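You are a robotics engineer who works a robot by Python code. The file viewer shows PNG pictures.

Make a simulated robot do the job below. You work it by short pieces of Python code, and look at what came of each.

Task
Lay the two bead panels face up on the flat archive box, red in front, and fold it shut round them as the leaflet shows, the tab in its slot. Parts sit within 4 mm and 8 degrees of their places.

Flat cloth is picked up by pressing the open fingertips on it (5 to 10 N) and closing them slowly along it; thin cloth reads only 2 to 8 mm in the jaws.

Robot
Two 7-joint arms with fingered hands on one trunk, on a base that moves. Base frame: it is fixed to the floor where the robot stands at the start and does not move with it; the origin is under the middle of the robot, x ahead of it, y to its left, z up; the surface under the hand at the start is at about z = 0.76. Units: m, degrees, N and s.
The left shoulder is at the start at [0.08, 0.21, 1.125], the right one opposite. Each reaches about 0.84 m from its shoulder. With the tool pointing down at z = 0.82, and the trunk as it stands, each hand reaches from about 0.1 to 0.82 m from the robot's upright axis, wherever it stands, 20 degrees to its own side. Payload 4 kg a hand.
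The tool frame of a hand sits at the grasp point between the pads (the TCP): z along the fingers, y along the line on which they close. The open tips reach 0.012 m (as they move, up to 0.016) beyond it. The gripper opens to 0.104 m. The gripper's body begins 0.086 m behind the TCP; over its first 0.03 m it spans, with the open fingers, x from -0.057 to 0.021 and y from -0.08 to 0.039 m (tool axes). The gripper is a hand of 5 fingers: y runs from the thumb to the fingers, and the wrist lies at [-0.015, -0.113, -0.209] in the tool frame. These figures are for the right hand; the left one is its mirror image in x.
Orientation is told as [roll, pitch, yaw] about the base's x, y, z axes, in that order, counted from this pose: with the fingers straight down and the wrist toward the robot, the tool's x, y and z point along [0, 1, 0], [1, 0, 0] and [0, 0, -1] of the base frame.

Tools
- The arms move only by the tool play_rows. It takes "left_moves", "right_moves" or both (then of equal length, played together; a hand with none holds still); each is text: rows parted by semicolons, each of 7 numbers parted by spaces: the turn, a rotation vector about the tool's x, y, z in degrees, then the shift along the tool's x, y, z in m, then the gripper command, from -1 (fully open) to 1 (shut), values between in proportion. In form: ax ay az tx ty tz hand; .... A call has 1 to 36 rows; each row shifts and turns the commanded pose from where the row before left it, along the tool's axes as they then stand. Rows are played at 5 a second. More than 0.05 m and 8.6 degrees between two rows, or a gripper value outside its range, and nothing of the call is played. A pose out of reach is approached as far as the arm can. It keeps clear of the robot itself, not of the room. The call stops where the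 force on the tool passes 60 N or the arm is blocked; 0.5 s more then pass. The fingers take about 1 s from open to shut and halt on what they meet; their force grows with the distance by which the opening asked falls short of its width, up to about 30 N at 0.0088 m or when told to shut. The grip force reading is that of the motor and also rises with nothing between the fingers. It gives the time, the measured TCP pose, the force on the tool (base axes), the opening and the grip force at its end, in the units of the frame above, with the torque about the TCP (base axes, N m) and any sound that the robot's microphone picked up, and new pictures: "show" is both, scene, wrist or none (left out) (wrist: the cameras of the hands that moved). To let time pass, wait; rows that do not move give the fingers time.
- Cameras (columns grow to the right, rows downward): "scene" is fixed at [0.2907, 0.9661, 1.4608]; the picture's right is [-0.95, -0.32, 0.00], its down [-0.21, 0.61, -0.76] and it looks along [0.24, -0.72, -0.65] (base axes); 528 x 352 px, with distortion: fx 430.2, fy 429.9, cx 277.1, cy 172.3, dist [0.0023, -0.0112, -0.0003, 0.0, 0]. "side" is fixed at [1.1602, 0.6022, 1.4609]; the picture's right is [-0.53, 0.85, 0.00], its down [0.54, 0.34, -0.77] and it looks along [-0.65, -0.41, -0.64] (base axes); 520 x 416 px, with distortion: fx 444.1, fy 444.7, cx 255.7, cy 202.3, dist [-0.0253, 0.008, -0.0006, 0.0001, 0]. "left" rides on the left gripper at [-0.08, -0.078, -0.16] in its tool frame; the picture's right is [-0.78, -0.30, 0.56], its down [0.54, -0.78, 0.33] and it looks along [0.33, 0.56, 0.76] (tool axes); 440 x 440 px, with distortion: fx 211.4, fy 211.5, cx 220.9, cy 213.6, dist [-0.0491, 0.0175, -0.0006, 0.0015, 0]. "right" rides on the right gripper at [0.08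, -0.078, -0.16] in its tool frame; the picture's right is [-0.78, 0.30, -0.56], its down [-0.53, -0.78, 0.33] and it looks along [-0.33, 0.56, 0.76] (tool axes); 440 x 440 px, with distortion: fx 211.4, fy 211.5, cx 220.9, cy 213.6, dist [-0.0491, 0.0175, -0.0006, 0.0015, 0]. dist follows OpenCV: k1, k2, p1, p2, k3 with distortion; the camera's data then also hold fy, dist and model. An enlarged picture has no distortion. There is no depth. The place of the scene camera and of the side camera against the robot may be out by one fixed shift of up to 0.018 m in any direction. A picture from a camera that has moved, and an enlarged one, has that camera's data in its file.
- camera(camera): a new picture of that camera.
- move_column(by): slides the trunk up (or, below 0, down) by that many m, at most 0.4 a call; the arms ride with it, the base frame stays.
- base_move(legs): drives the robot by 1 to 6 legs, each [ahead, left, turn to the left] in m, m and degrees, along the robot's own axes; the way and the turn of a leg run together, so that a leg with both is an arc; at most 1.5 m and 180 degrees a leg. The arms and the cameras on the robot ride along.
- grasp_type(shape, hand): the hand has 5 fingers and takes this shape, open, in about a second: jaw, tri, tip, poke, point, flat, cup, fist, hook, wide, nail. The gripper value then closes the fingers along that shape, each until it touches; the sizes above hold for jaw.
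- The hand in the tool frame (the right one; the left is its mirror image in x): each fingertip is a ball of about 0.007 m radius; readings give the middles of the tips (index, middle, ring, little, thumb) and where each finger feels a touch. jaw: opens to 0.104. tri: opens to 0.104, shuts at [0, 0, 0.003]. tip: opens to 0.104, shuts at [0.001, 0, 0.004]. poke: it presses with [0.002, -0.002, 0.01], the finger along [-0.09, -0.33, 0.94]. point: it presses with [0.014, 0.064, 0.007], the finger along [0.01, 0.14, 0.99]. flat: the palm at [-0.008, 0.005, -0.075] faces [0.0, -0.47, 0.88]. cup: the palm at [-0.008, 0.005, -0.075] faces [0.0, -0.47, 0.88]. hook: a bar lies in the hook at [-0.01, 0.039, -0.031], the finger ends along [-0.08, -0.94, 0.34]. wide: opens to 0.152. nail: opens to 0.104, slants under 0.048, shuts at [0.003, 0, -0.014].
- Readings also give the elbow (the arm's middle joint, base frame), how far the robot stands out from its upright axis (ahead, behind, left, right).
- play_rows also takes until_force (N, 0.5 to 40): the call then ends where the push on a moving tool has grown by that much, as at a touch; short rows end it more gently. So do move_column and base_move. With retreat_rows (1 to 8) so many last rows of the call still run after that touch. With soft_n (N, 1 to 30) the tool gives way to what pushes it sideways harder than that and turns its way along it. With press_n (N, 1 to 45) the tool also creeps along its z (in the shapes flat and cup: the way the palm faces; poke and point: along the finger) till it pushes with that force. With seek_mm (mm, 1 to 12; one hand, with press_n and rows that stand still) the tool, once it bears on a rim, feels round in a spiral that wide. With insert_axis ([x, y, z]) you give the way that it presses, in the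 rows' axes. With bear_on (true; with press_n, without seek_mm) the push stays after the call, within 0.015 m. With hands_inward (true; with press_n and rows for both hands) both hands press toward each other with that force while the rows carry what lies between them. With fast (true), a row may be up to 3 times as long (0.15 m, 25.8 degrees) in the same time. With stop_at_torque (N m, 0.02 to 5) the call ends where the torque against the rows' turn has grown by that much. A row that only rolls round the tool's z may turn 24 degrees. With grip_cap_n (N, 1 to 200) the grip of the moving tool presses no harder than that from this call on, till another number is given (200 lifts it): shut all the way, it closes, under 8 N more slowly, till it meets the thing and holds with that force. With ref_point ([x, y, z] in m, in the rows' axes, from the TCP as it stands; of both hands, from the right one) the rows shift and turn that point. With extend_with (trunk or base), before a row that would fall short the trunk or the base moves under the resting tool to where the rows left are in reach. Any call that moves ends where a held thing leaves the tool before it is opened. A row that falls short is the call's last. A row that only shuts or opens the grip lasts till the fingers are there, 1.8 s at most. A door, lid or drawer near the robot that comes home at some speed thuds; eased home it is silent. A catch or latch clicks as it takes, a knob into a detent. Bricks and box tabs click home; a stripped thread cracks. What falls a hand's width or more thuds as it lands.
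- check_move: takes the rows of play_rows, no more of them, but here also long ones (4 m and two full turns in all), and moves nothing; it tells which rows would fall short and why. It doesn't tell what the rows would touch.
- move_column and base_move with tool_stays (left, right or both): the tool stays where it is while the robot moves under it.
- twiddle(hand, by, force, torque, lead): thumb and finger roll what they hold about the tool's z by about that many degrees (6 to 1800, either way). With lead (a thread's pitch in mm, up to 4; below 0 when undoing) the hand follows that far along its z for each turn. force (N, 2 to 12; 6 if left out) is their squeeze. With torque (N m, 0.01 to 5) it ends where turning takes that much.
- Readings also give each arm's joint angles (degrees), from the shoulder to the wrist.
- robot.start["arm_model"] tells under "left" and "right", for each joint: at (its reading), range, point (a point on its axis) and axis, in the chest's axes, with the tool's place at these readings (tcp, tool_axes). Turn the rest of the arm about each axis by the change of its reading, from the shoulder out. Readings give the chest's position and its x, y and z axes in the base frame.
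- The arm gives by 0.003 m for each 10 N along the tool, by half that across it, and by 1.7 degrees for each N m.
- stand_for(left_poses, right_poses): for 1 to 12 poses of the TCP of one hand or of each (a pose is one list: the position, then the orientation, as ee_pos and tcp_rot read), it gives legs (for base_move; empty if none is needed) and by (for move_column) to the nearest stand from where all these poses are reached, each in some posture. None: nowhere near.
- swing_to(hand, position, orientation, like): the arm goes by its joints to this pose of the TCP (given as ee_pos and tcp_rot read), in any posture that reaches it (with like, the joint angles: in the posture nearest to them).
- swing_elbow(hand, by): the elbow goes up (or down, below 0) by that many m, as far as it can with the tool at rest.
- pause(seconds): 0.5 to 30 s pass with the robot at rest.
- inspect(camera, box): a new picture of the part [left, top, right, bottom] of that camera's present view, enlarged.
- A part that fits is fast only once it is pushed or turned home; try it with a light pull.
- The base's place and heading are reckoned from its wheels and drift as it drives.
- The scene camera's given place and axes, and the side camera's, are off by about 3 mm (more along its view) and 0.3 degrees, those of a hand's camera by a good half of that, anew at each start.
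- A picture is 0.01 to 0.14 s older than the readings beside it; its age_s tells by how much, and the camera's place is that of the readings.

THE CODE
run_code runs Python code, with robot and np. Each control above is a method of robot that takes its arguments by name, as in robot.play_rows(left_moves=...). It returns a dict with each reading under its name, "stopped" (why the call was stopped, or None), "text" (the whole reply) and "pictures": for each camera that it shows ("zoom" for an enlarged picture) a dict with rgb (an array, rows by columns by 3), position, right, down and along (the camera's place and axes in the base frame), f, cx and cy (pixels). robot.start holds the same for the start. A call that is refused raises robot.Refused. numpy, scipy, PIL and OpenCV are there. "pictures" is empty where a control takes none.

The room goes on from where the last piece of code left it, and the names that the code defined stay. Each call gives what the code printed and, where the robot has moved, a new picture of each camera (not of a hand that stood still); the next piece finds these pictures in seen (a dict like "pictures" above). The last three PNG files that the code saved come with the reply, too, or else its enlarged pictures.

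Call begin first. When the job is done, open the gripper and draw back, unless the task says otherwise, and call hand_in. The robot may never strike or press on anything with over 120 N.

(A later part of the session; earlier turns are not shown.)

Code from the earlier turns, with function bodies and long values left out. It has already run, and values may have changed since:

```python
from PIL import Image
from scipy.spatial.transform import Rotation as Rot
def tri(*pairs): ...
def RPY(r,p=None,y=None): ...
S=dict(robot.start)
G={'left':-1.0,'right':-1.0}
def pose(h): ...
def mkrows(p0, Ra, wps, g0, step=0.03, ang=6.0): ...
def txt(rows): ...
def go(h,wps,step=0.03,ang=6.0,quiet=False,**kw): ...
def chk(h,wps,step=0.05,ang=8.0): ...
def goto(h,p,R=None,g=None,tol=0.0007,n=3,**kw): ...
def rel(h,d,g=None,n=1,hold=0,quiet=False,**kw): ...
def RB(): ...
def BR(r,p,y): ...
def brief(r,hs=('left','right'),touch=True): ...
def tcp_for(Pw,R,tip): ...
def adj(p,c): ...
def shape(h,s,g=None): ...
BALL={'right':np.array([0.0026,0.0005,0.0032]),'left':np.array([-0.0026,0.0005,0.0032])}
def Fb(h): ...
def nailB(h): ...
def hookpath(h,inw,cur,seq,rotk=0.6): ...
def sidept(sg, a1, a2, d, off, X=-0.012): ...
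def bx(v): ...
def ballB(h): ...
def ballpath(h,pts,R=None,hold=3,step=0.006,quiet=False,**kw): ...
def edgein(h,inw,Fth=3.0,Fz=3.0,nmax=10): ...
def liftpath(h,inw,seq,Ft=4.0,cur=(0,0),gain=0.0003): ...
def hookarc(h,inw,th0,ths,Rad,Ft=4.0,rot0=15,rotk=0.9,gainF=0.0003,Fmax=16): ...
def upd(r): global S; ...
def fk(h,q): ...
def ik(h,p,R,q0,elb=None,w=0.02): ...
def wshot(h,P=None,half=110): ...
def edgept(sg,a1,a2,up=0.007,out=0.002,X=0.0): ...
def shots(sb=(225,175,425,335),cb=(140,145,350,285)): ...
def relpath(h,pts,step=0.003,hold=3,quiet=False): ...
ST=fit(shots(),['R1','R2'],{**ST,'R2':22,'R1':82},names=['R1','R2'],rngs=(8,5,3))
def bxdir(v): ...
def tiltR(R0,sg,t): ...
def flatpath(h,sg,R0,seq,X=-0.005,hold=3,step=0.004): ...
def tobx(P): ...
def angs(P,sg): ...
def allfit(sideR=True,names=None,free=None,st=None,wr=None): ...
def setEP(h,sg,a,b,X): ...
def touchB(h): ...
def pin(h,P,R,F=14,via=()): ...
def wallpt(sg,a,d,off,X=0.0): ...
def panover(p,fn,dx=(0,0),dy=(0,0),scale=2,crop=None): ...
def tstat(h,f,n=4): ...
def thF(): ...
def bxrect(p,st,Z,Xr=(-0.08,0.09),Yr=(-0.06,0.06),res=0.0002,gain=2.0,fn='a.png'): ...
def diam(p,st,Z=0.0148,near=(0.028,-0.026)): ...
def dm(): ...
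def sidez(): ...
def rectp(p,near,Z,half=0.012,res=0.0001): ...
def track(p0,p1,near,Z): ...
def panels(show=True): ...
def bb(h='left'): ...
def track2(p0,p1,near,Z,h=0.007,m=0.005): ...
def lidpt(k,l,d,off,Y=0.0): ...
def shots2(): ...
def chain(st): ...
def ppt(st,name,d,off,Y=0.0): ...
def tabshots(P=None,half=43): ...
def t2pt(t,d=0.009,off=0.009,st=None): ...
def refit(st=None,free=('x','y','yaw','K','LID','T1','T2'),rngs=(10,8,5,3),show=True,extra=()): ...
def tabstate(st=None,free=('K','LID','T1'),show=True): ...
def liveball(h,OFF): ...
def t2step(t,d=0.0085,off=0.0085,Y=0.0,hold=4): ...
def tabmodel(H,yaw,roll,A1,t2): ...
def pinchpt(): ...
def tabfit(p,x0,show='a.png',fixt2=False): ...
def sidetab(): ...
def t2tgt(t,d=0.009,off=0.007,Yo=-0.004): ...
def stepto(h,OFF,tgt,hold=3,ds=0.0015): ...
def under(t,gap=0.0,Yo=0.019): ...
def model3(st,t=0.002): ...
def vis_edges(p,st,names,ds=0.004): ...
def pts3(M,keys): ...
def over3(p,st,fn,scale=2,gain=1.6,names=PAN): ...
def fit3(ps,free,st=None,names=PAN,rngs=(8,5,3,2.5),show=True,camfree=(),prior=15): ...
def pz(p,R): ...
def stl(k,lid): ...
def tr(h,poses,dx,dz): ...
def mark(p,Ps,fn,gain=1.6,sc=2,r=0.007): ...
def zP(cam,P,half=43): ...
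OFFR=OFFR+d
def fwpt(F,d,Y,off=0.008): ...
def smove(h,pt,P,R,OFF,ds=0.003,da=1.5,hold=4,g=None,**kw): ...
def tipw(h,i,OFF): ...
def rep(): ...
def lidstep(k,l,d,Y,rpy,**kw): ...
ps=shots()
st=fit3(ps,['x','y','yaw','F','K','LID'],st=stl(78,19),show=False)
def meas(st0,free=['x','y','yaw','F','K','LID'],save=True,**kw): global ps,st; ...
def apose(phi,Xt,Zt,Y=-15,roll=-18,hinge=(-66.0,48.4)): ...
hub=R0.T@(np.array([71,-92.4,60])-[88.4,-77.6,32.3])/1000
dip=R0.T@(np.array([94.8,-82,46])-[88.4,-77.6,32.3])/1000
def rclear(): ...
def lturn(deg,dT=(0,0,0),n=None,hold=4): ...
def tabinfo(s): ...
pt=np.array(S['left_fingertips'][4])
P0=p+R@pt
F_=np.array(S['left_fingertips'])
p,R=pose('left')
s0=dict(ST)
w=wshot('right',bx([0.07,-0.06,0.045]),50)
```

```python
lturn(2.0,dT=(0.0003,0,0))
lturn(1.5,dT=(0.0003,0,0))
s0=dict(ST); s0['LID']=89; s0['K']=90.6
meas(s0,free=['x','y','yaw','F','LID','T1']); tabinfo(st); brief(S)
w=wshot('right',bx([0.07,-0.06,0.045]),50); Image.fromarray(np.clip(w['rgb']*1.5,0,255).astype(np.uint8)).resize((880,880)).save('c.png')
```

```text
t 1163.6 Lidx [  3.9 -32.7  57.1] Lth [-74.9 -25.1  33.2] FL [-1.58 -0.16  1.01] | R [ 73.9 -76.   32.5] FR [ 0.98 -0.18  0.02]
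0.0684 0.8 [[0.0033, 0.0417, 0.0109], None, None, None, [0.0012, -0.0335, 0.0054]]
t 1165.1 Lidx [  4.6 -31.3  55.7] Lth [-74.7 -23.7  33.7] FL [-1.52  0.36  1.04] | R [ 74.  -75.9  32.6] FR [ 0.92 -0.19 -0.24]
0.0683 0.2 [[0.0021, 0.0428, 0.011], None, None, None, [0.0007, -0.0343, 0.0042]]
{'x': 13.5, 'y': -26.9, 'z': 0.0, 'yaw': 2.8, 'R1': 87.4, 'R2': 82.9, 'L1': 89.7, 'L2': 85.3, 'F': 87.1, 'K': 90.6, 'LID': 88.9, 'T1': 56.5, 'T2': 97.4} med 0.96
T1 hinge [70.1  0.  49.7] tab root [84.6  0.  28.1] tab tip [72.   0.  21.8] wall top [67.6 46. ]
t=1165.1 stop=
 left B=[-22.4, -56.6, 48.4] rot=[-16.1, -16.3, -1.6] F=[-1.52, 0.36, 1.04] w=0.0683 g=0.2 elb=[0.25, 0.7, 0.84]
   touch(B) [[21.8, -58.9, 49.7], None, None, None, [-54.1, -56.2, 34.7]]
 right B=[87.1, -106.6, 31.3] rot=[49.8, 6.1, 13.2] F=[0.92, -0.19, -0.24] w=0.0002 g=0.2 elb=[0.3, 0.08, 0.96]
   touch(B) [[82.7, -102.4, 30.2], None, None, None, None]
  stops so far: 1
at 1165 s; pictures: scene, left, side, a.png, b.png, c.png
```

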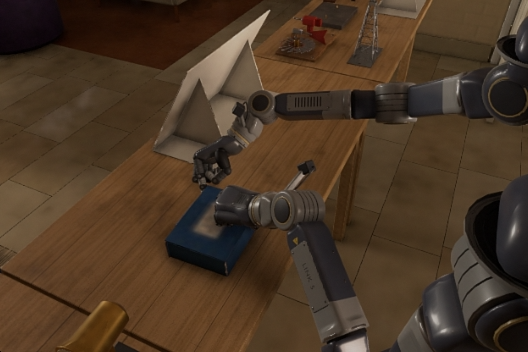

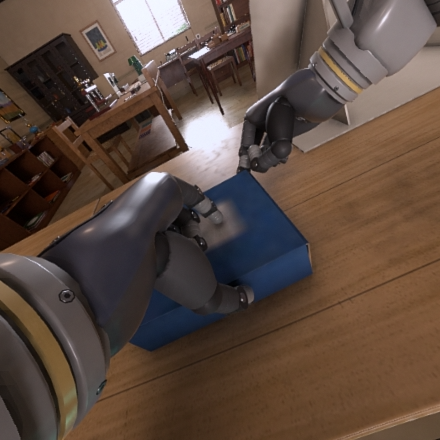

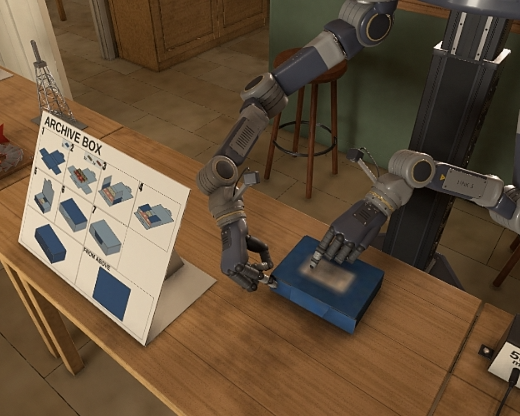

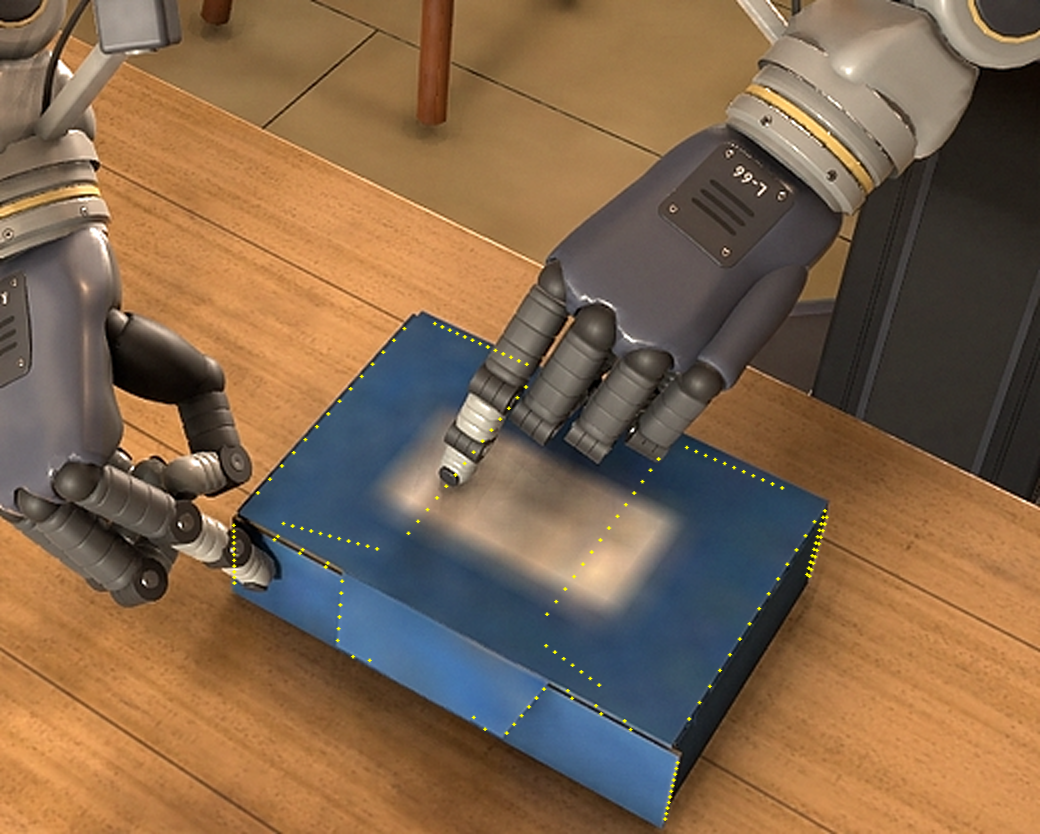

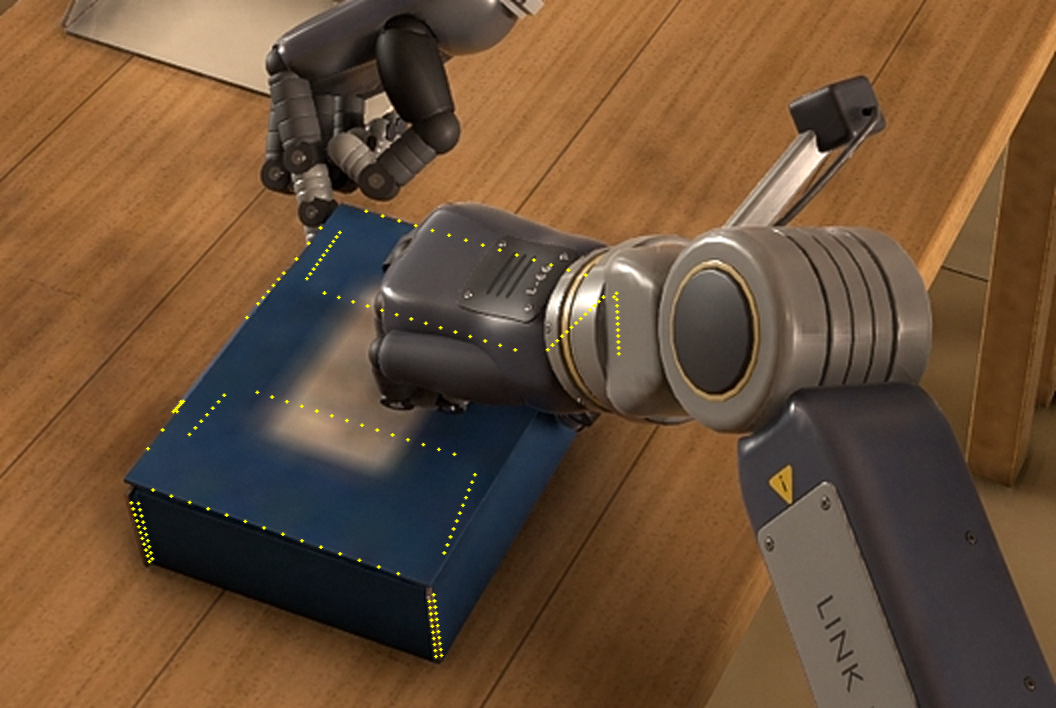

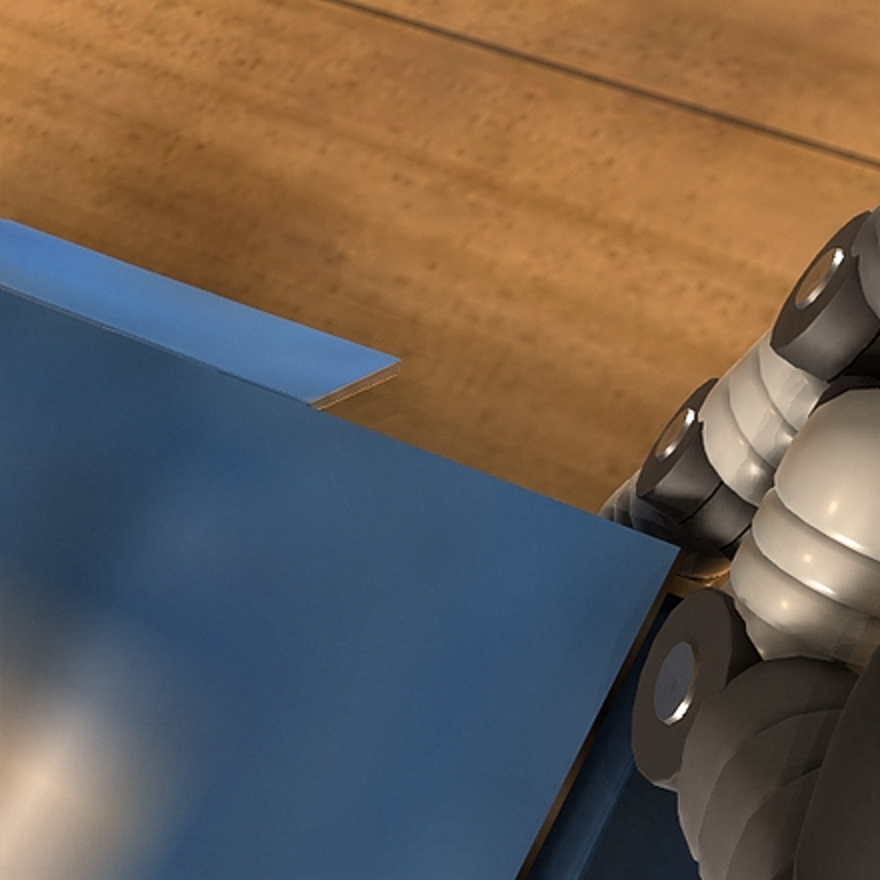

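```python
ST.update({k:st[k] for k in ('x','y','yaw','F','K','LID','T1')}); yw=ST['yaw']
aa=np.linspace(0,2*np.pi,24,endpoint=False)
def cyl(c,r,L): return np.vstack([np.array(c)+np.stack([np.full(24,-x),r*np.cos(aa),r*np.sin(aa)],1) for x in (0,L)])
HP=np.vstack([cyl(hub,0.0085,0.017),cyl(dip,0.0072,0.014),cyl([0.012,0.016,-0.036],0.0085,0.016),cyl([-0.004,0.019,-0.036],0.0085,0.016),cyl([-0.021,0.016,-0.040],0.0085,0.016),cyl([-0.038,0.012,-0.05],0.0085,0.016),cyl([0.004,-0.042,-0.06],0.012,0.024)])
def clr(rpy,T):
    Q=(np.array(T)/1000+HP@RPY(*rpy).T)*1000
    dd=np.hypot(np.maximum(Q[:,0]-71,0),np.maximum(Q[:,2]-49.5,0)); dd=np.where(dd==0,np.maximum(Q[:,0]-71,Q[:,2]-49.5),dd)
    return dd[48:].min().round(1),dd[:48].min().round(1),Q[:,2].min().round(1)
q=np.array(S['right_joint angles'])
for rpy in ((50,6,10),(30,10,10),(25,15,10),(20,20,10),(25,15,25),(30,10,30),(20,12,20),(15,10,15),(30,20,20)):
    R=BR(rpy[0],rpy[1],rpy[2]+yw); out=[]
    for T in ([95,-8,40],[77,-8,31]):
        qq,e,a,pts=ik('right',tcp_for(bx(np.array(T)/1000)-OFFR,R,BALL['right']),R,q); out.append((qq.round(0).tolist(),round(e*1000,1)))
    print(rpy,clr(rpy,[77.5,-8,31]),out[0],out[1][1])
```

```text
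(50, 6, 10) (np.float64(1.3), np.float64(-10.9), np.float64(15.1)) ([16.0, 62.0, -69.0, 38.0, 106.0, -46.0, 2.0], np.float64(0.0)) 0.0
(30, 10, 10) (np.float64(6.9), np.float64(-2.9), np.float64(31.7)) ([11.0, 72.0, -80.0, 41.0, 91.0, -49.0, 19.0], np.float64(0.0)) 0.0
(25, 15, 10) (np.float64(7.8), np.float64(-0.0), np.float64(31.9)) ([6.0, 76.0, -82.0, 33.0, 92.0, -55.0, 19.0], np.float64(0.0)) 0.0
(20, 20, 10) (np.float64(8.7), np.float64(2.6), np.float64(32.0)) ([-2.0, 78.0, -82.0, 22.0, 93.0, -62.0, 15.0], np.float64(0.0)) 0.0
(25, 15, 25) (np.float64(7.5), np.float64(0.3), np.float64(31.9)) ([-4.0, 77.0, -75.0, 12.0, 101.0, -64.0, -10.0], np.float64(0.0)) 0.0
(30, 10, 30) (np.float64(6.9), np.float64(-1.1), np.float64(31.7)) ([-3.0, 76.0, -70.0, 9.0, 106.0, -64.0, -21.0], np.float64(0.0)) 0.0
(20, 12, 20) (np.float64(6.6), np.float64(0.8), np.float64(33.1)) ([3.0, 76.0, -81.0, 30.0, 93.0, -56.0, 5.0], np.float64(0.0)) 0.0
(15, 10, 15) (np.float64(6.0), np.float64(1.7), np.float64(34.1)) ([6.0, 77.0, -85.0, 39.0, 84.0, -53.0, 19.0], np.float64(0.0)) 0.0
(30, 20, 20) (np.float64(9.0), np.float64(0.0), np.float64(30.4)) ([-7.0, 78.0, -74.0, 4.0, 103.0, -67.0, -7.0], np.float64(1.9)) 0.0
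at 1165 s; pictures: none, as the robot has not moved
```

```python
lturn(0.7,dT=(0,0,-0.0003))
rel('right',bxdir([0.004,0,0]),n=5,hold=2,quiet=True); rep()
rel('right',bxdir([0.006,0,0]),n=5,hold=2,quiet=True); rep()
rel('right',bxdir([0.015,-0.005,0.008]),n=5,hold=3,quiet=True); rep(); print(S['left_width'],S['left_grasp_force'],S.get('left_touch'))
s0=dict(ST); s0['LID']=89.4; s0['F']=83
def meas2(s0,free,names=['R1','L1','F','K','LID','T1'],save=True):
    global ps,st
    ps=shots(sb=(260,215,400,327+8),cb=(150,170,290,280)); st=fit3(ps,free,st=s0,show=False,names=names)
    if save: over3(ps[0],st,'a.png',names=names); over3(ps[1],st,'b.png',names=names)
    tabinfo(st)
meas2(s0,['x','y','yaw','F','LID','T1'])
```

```text
t 1166.6 Lidx [  4.  -31.3  54.1] Lth [-75.3 -24.9  32.7] FL [-1.4  -0.67  1.25] | R [ 74.2 -76.2  32.5] FR [ 1.   -0.11 -0.07]
0.0683 0.8 [[0.0033, 0.0427, 0.011], None, None, None, [0.0, -0.0336, 0.0048]]
t 1168.1 Lidx [  4.  -31.1  54.1] Lth [-73.9 -24.9  33.7] FL [-1.35 -0.78  1.11] | R [ 75.7 -75.6  34.8] FR [ 0.33  0.29 -0.15]
t 1169.6 Lidx [  4.  -31.   54.1] Lth [-73.9 -24.8  33.7] FL [-1.11 -0.62  1.27] | R [ 78.6 -76.4  34.1] FR [ 0.3  -0.21 -0.23]
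t 1171.3 Lidx [  4.1 -31.   54.1] Lth [-73.8 -24.8  33.7] FL [-1.16  0.08  1.34] | R [ 95.4 -81.4  43.9] FR [ 0.3  -0.05  0.06]
0.0684 0.4 [[0.0034, 0.0431, 0.0109], None, None, None, [-0.0003, -0.0345, 0.0049]]
{'x': 14.8, 'y': -26.6, 'z': 0.0, 'yaw': 3.0, 'R1': 87.4, 'R2': 82.9, 'L1': 89.7, 'L2': 85.3, 'F': 85.2, 'K': 90.6, 'LID': 90.8, 'T1': 49.4, 'T2': 97.4} med 0.66
T1 hinge [70.   0.  45.2] tab root [86.5  0.  25.1] tab tip [74.5  0.  17.6] wall top [69.1 45.9]
at 1171 s; pictures: scene, right, side, a.png, b.png
```

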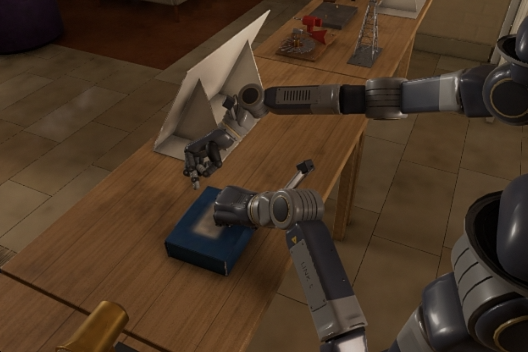

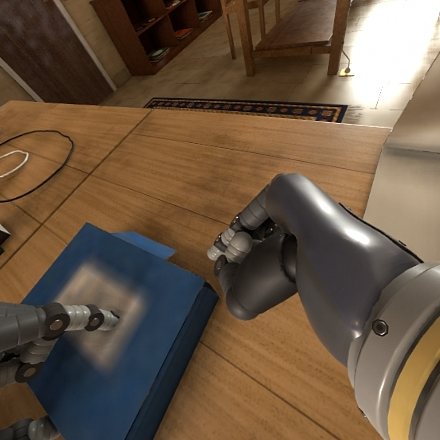

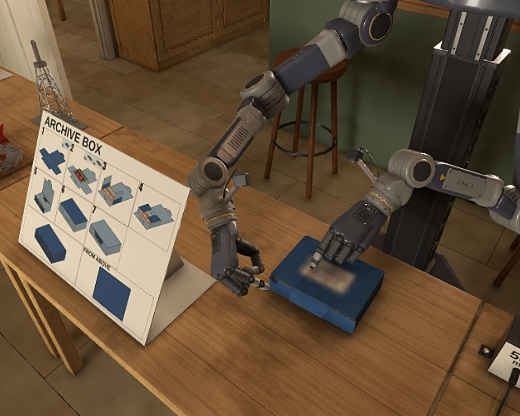

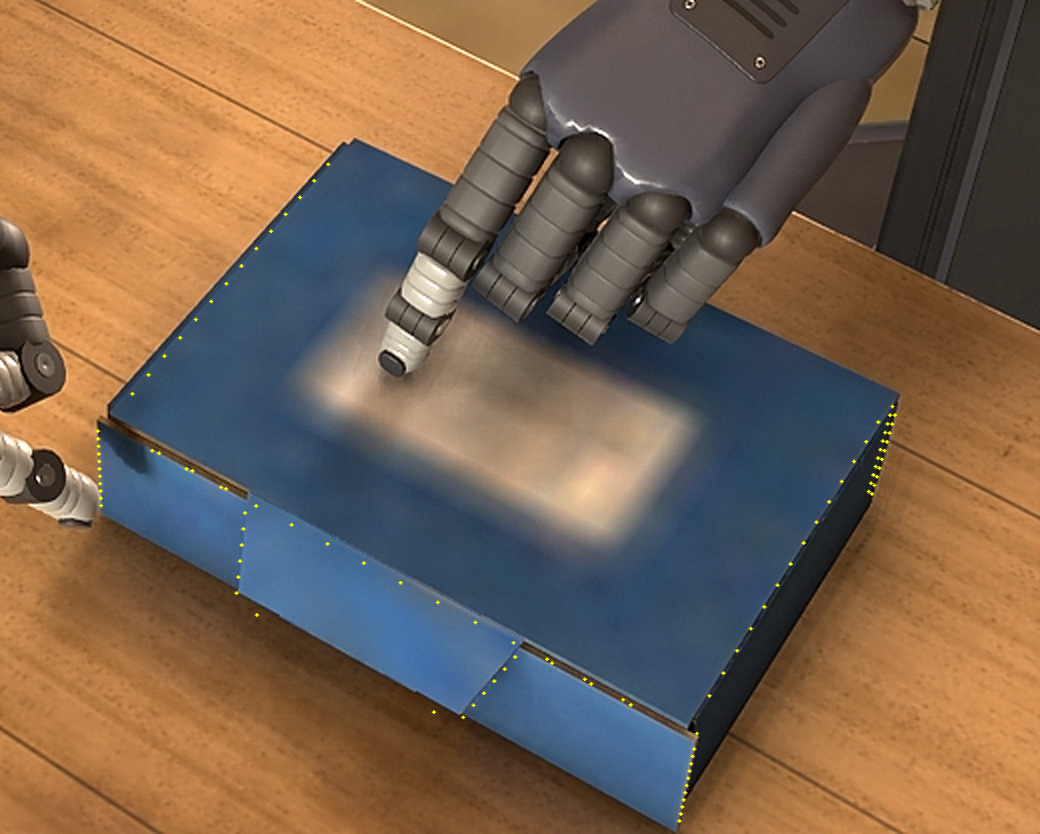

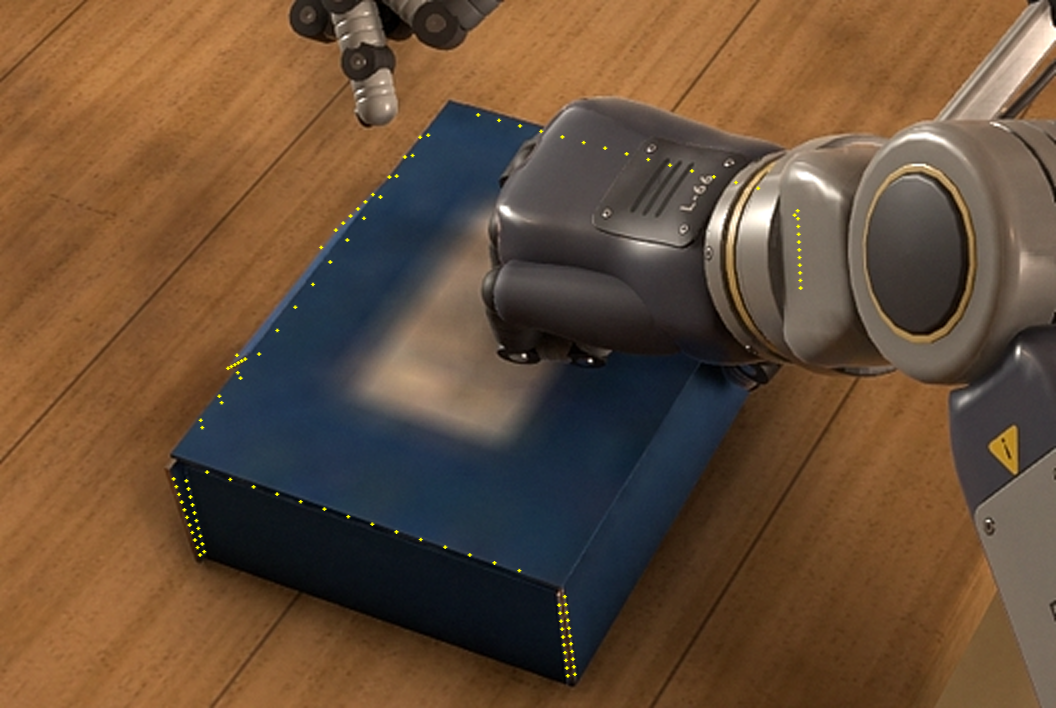

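```python
ST.update({k:st[k] for k in ('x','y','yaw','F')})
for n,a,b in (('lid FR',(109,411),(449,101)),('lid FL',(692,724),(172,455)),('lid BL',(899,395),(562,588)),('wall top L',(696,736),(166,466))):
    t,e=tri((ps[0],np.array(a)/2),(ps[1],np.array(b)/2)); print(n,(tobx(t)*1000).round(1),np.round(e,4))
pa=zP('side',bx([0.075,0.045,0.035]),43); mark(pa,[],'a.png',gain=2.0)
pb=zP('scene',bx([0.07,0.06,0.04]),44); mark(pb,[],'b.png',gain=2.8)
w=wshot('right',bx([0.075,-0.04,0.04]),40); Image.fromarray(np.clip(w['rgb']*1.6,0,255).astype(np.uint8)).resize((880,880)).save('c.png')
```

```text
lid FR [ 67.6 -88.2  48.4] [0.0002 0.0002]
lid FL [68.5 88.3 48.3] [0.0004 0.0004]
lid BL [-65.6  88.5  46.9] [0.0004 0.0004]
wall top L [69.4 90.6 45.6] [0.0001 0.0001]
at 1171 s; pictures: a.png, b.png, c.png
```

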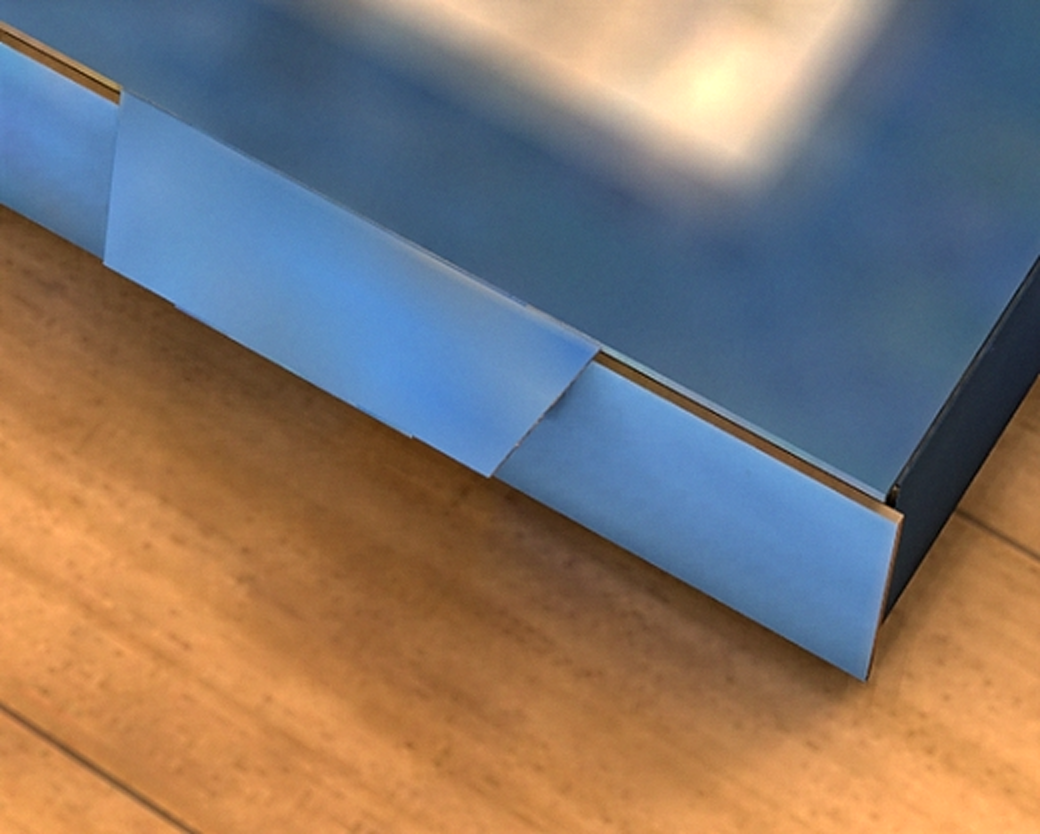

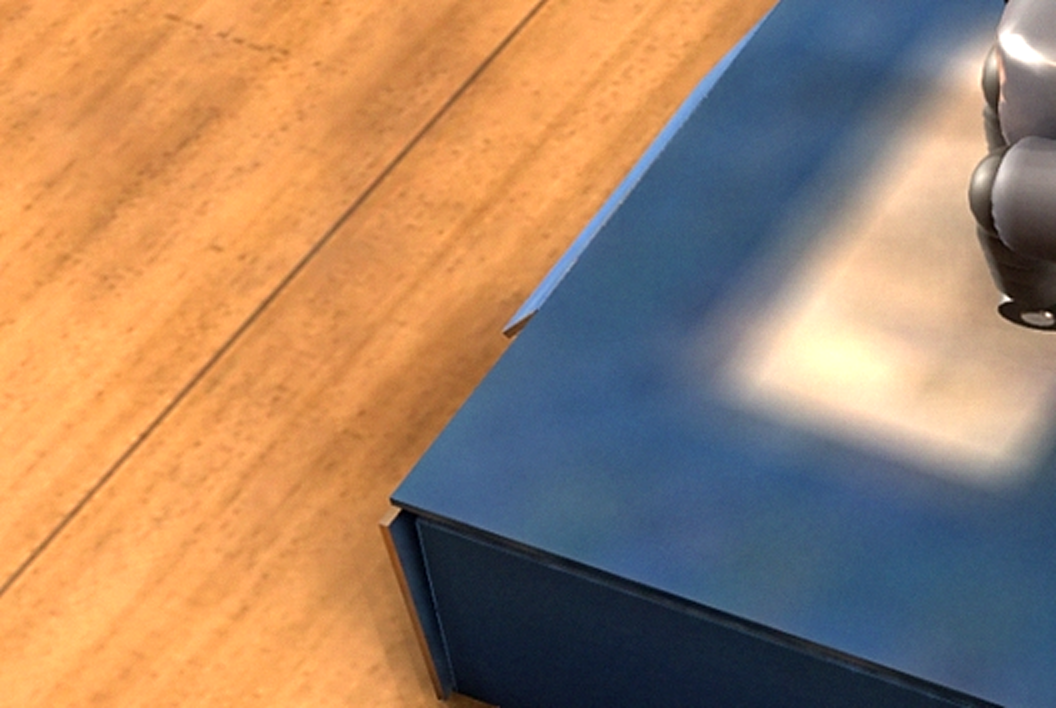

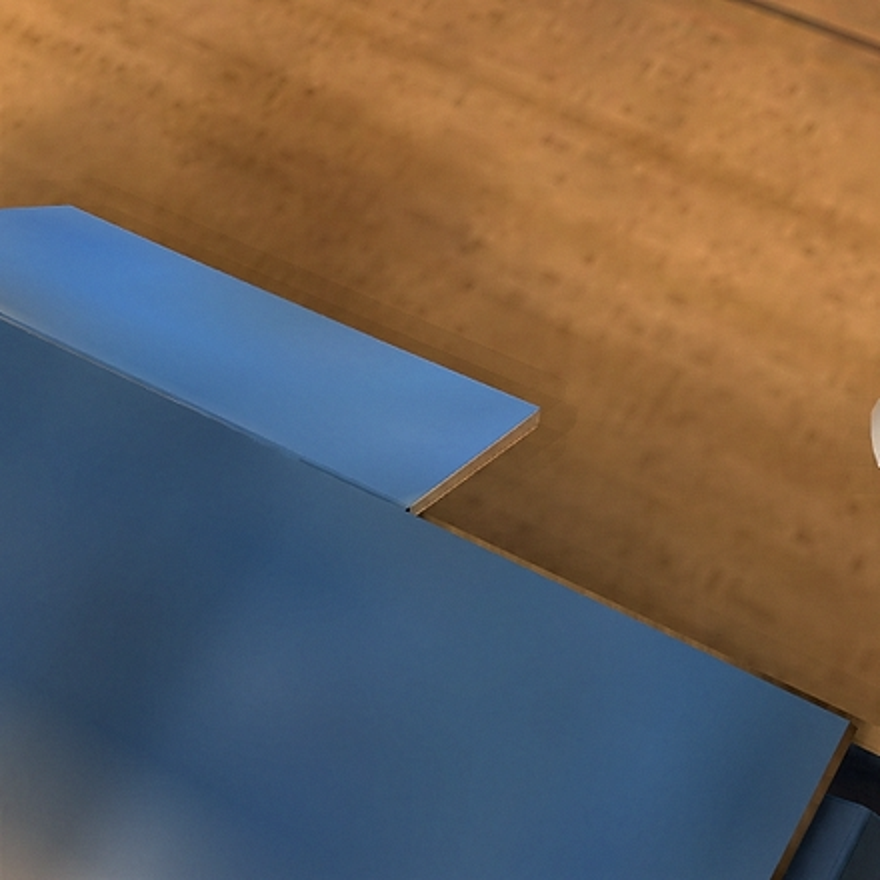

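```python
ST['x']-=0.001; ST['LID']=89.6; ST['T1']=56
Rm=BR(30,10,yw+8); Rt=BR(14,13,yw+8)
wr=[(tcp_for(bx([0.104,-0.05,0.05])-OFFR,Rm,BALL['right']),Rm,None),(tcp_for(bx([0.100,-0.008,0.037])-OFFR,Rt,BALL['right']),Rt,None)]
r=chk('right',wr)
if 'every row' in r['text']:
    go('right',wr,step=0.006,ang=2); goto('right',wr[-1][0],Rt); rel('right',[0,0,0],hold=5,quiet=True); rep(); print(S['right_joint angles'])
    P=liveball('right',OFFR)
    pa=zP('side',bx([0.08,0.0,0.035]),43); mark(pa,[P],'a.png',gain=2.0)
    pb=zP('scene',bx([0.08,0.03,0.04]),44); mark(pb,[P],'b.png',gain=2.5)
    w=wshot('right',bx([0.08,0.0,0.03]),40); Image.fromarray(np.clip(w['rgb']*1.6,0,255).astype(np.uint8)).resize((880,880)).save('c.png')
```

```text
every row is in reach
right fingertips at the last pose, as now bent (base frame): [[0.701, 0.395, 0.794], [0.71, 0.373, 0.84], [0.71, 0.356, 0.844], [0.71, 0.342, 0.847], [0.709, 0.389, 0.837]]
t=1175.8 stop=
 right B=[112.9, -35.2, 37.2] rot=[13.9, 13.1, 10.9] F=[-0.35, -0.54, 0.1] w=0.0002 g=0.0 elb=[0.38, 0.17, 1.06]
  stops so far: 1
t=1177.1 stop=
 right B=[113.9, -34.6, 37.0] rot=[14.1, 12.7, 10.5] F=[-0.94, -0.6, -0.5] w=0.0002 g=0.0 elb=[0.38, 0.17, 1.06]
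  stops so far: 1
t 1178.3 Lidx [  4.8 -31.   53.2] Lth [-74.2 -24.5  33.8] FL [-0.71 -0.34  1.13] | R [100.   -7.8  37. ] FR [ 0.17 -0.2  -0.05]
[3.8, 79.0, -90.9, 37.3, 85.2, -53.1, 28.4]
at 1178 s; pictures: scene, right, side, a.png, b.png, c.png
```

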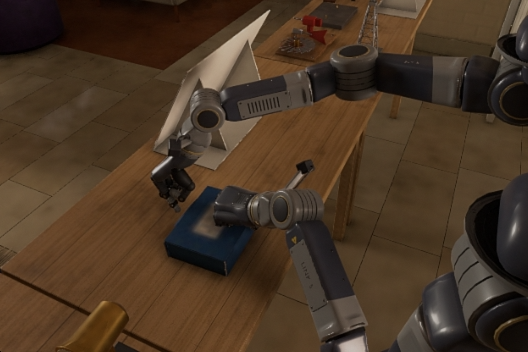

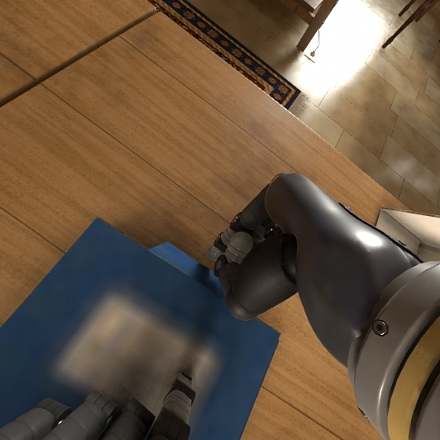

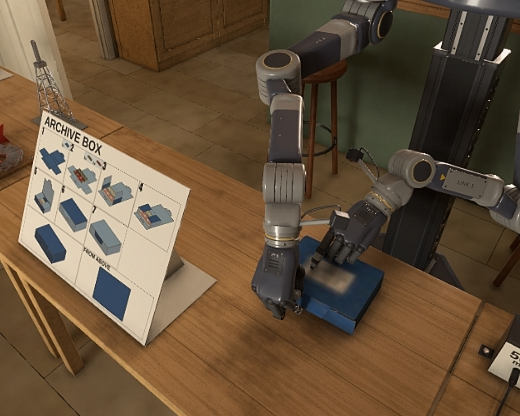

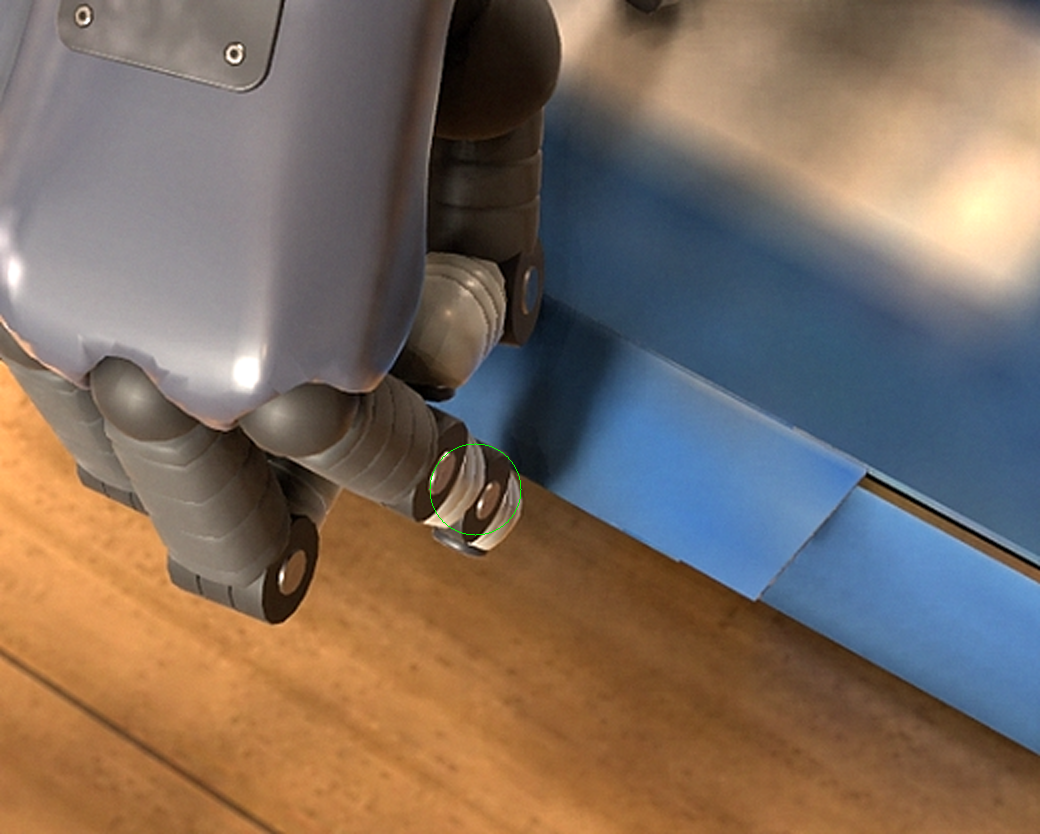

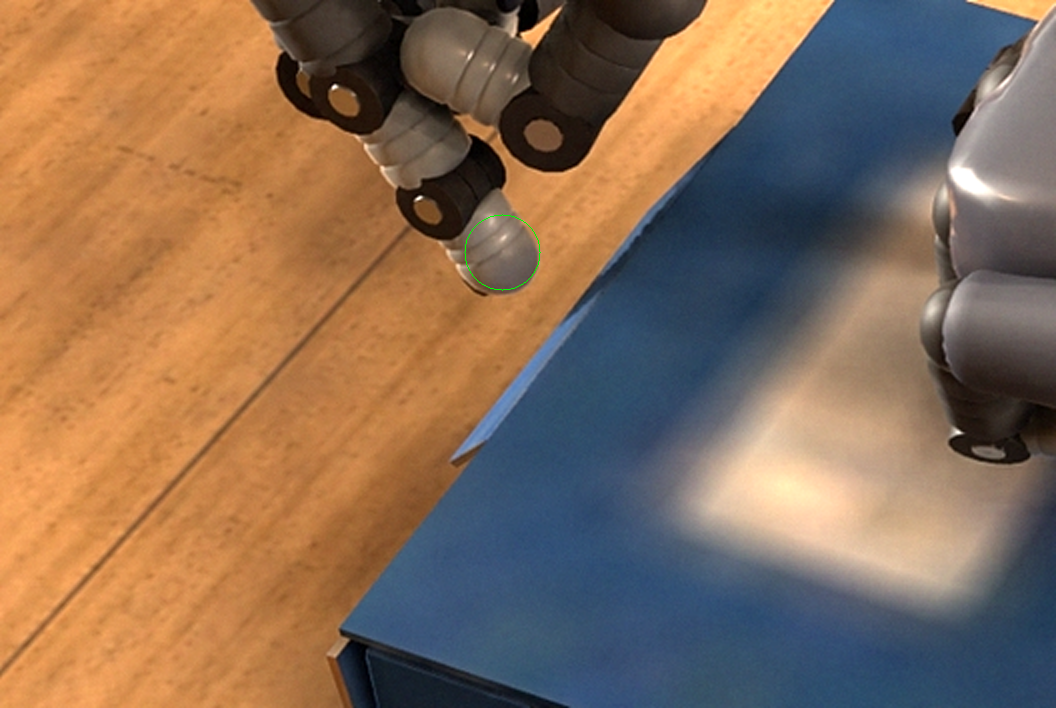

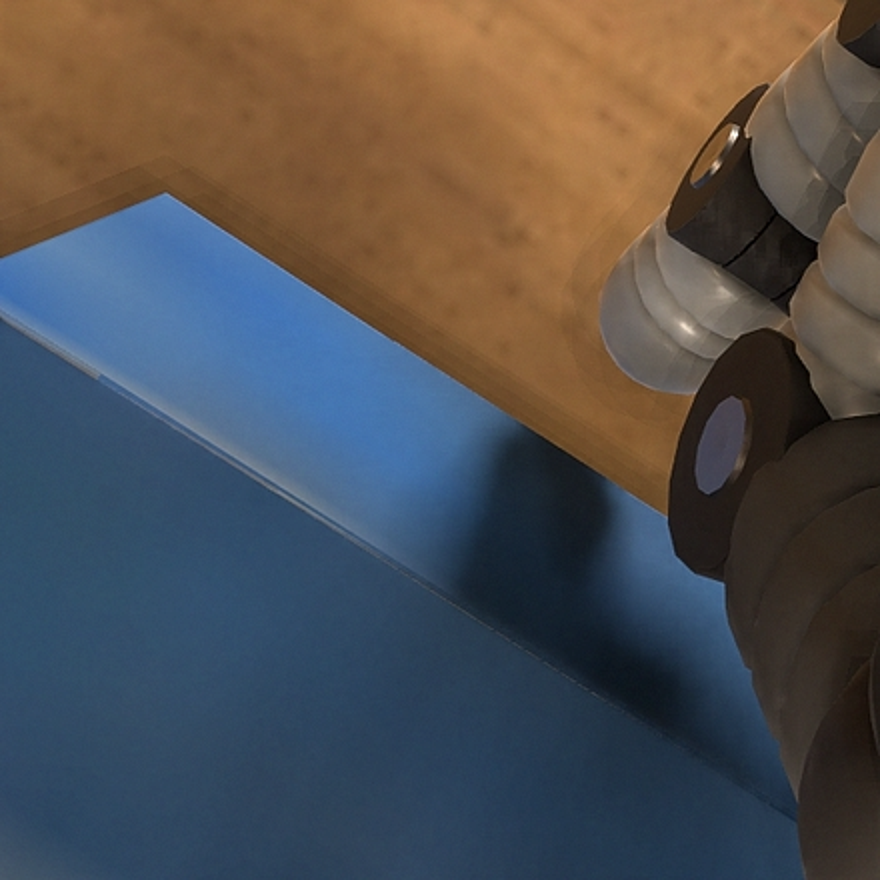

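```python
t,e=tri((pa,np.array((758,600))/2),(pb,np.array((451,461))/2)); print('T1 low L',(tobx(t)*1000).round(1),np.round(e,4))
t,e=tri((pa,np.array((531,291))/2),(pb,np.array((543,134))/2)); print('hub',(tobx(t)*1000).round(1),np.round(e,4))
t,e=tri((pa,np.array((476,506))/2),(pb,np.array((500,256))/2)); print('ball',(tobx(t)*1000).round(1),np.round(e,4))
PZ=bx([0.07,0.05,0.035])
def two(gain=(2.0,2.6),P=None):
    global pa,pb
    pa=zP('side',PZ,43); pb=zP('scene',PZ,44); Ps=[] if P is None else [P]
    mark(pa,Ps,'a.png',gain=gain[0]); mark(pb,Ps,'b.png',gain=gain[1])
def T3(n,a,b):
    t,e=tri((pa,np.array(a)/2),(pb,np.array(b)/2)); v=(tobx(t)*1000).round(1); print(n,v,np.round(e[0]*1000,1)); return v
two()
```

```text
T1 low L [86.6 33.9 27.9] [0.0005 0.0005]
hub [86.7 -8.6 70.1] [0.0004 0.0004]
ball [100.9  -7.3  35.1] [0.0007 0.0007]
at 1178 s; pictures: a.png, b.png
```

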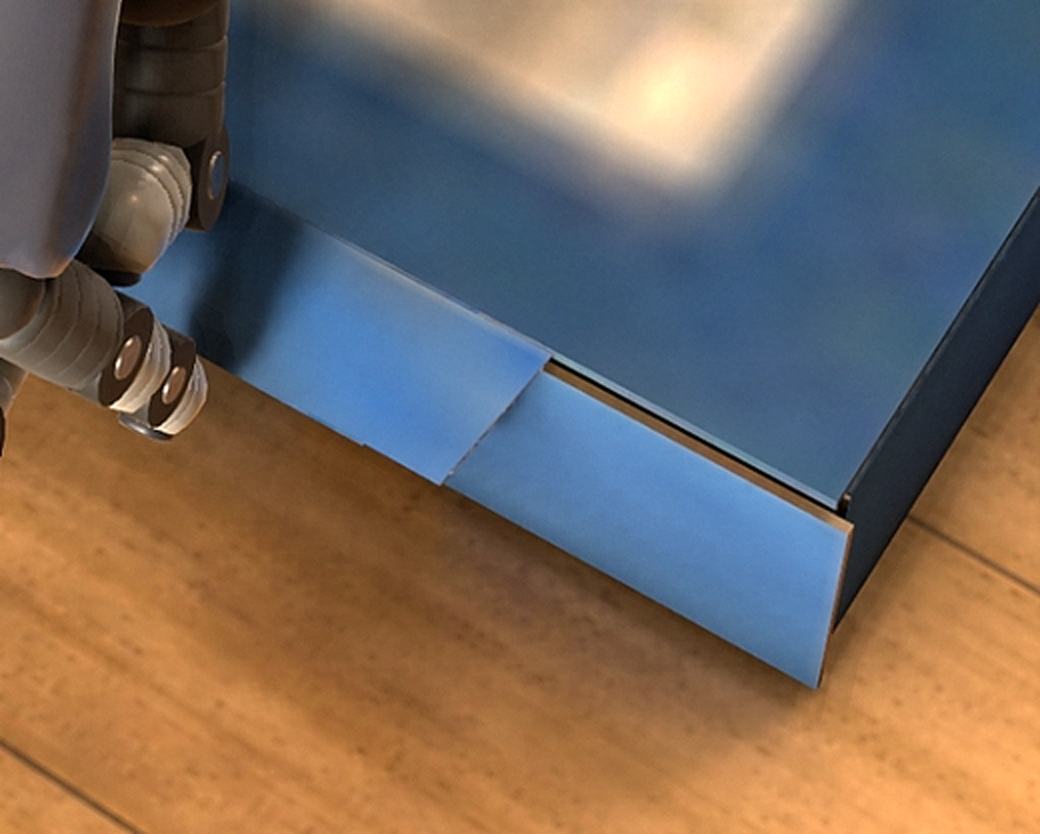

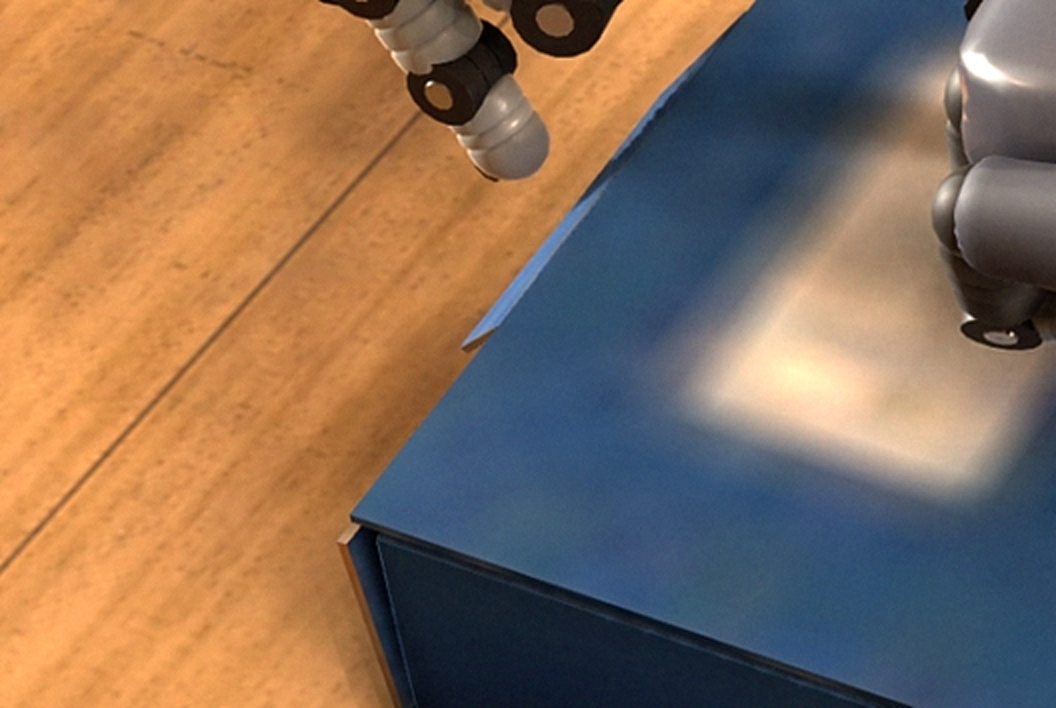

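```python
v1=T3('lid FL top',(837,503),(351,515)); v2=T3('T1 low outer',(442,485),(461,346)); v3=T3('wall top outer',(847,532),(338,541)); v4=T3('T1 top',(550,355),(499,325))
print(np.degrees(np.arctan2(v4[2]-v2[2],v2[0]-v4[0])), np.hypot(v4[2]-v2[2],v2[0]-v4[0]))
for T1 in (52,56,60,62,64,66,70,80,90):
  for T2 in (96,):
    a=np.radians(T1); root=np.array([69.3,v1[2]-1])+26*np.array([np.cos(a),-np.sin(a)]); b=np.radians(T1+T2); tip=root+14.1*np.array([np.cos(b),-np.sin(b)])
    print(T1,T2,root.round(1),tip.round(1),'ball X at Z=34:',round(69.3+(8-(34-(v1[2]-1))*np.cos(a))/np.sin(a),1))
```

```text
lid FL top [70.6 87.9 48.4] 0.3
T1 low outer [86.9 33.9 28.1] 0.5
wall top outer [71.8 90.8 44.7] 0.1
T1 top [70.9 41.5 47.8] 0.2
50.91709214183154 25.37892826736385
52 96 [85.3 26.9] [73.3 19.4] ball X at Z=34: 89.9
56 96 [83.8 25.8] [71.4 19.2] ball X at Z=34: 88.0
60 96 [82.3 24.9] [69.4 19.1] ball X at Z=34: 86.3
62 96 [81.5 24.4] [68.4 19.2] ball X at Z=34: 85.5
64 96 [80.7 24. ] [67.4 19.2] ball X at Z=34: 84.7
66 96 [79.9 23.6] [66.5 19.3] ball X at Z=34: 84.0
70 96 [78.2 23. ] [64.5 19.6] ball X at Z=34: 82.7
80 96 [73.8 21.8] [59.7 20.8] ball X at Z=34: 79.8
90 96 [69.3 21.4] [55.3 22.9] ball X at Z=34: 77.3
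at 1178 s; pictures: none, as the robot has not moved
```

```python
OFFR=OFFR+RB()@np.array([0.0005,0,-0.001])
rel('left',[0,0,0.0008],n=2,hold=4,quiet=True); rep()
stepto('right',OFFR,bx([0.093,-0.006,0.0345]),hold=6); rep()
two(P=liveball('right',OFFR))
```

```text
t 1180.4 Lidx [  9.  -31.8  58.1] Lth [-78.9 -24.   32.4] FL [-0.26  0.17  0.44] | R [100.5  -7.8  35.9] FR [ 0.03 -0.01 -0.1 ]
[ 1.4 -0.5  1.1] [0.44 0.13 0.16]
t 1183.2 Lidx [  7.1 -31.   57.8] Lth [-78.4 -22.9  34. ] FL [ 0.23 -0.31  2.04] | R [94.4 -6.6 35.6] FR [0.44 0.13 0.16]
at 1183 s; pictures: scene, right, left, side, a.png, b.png
```

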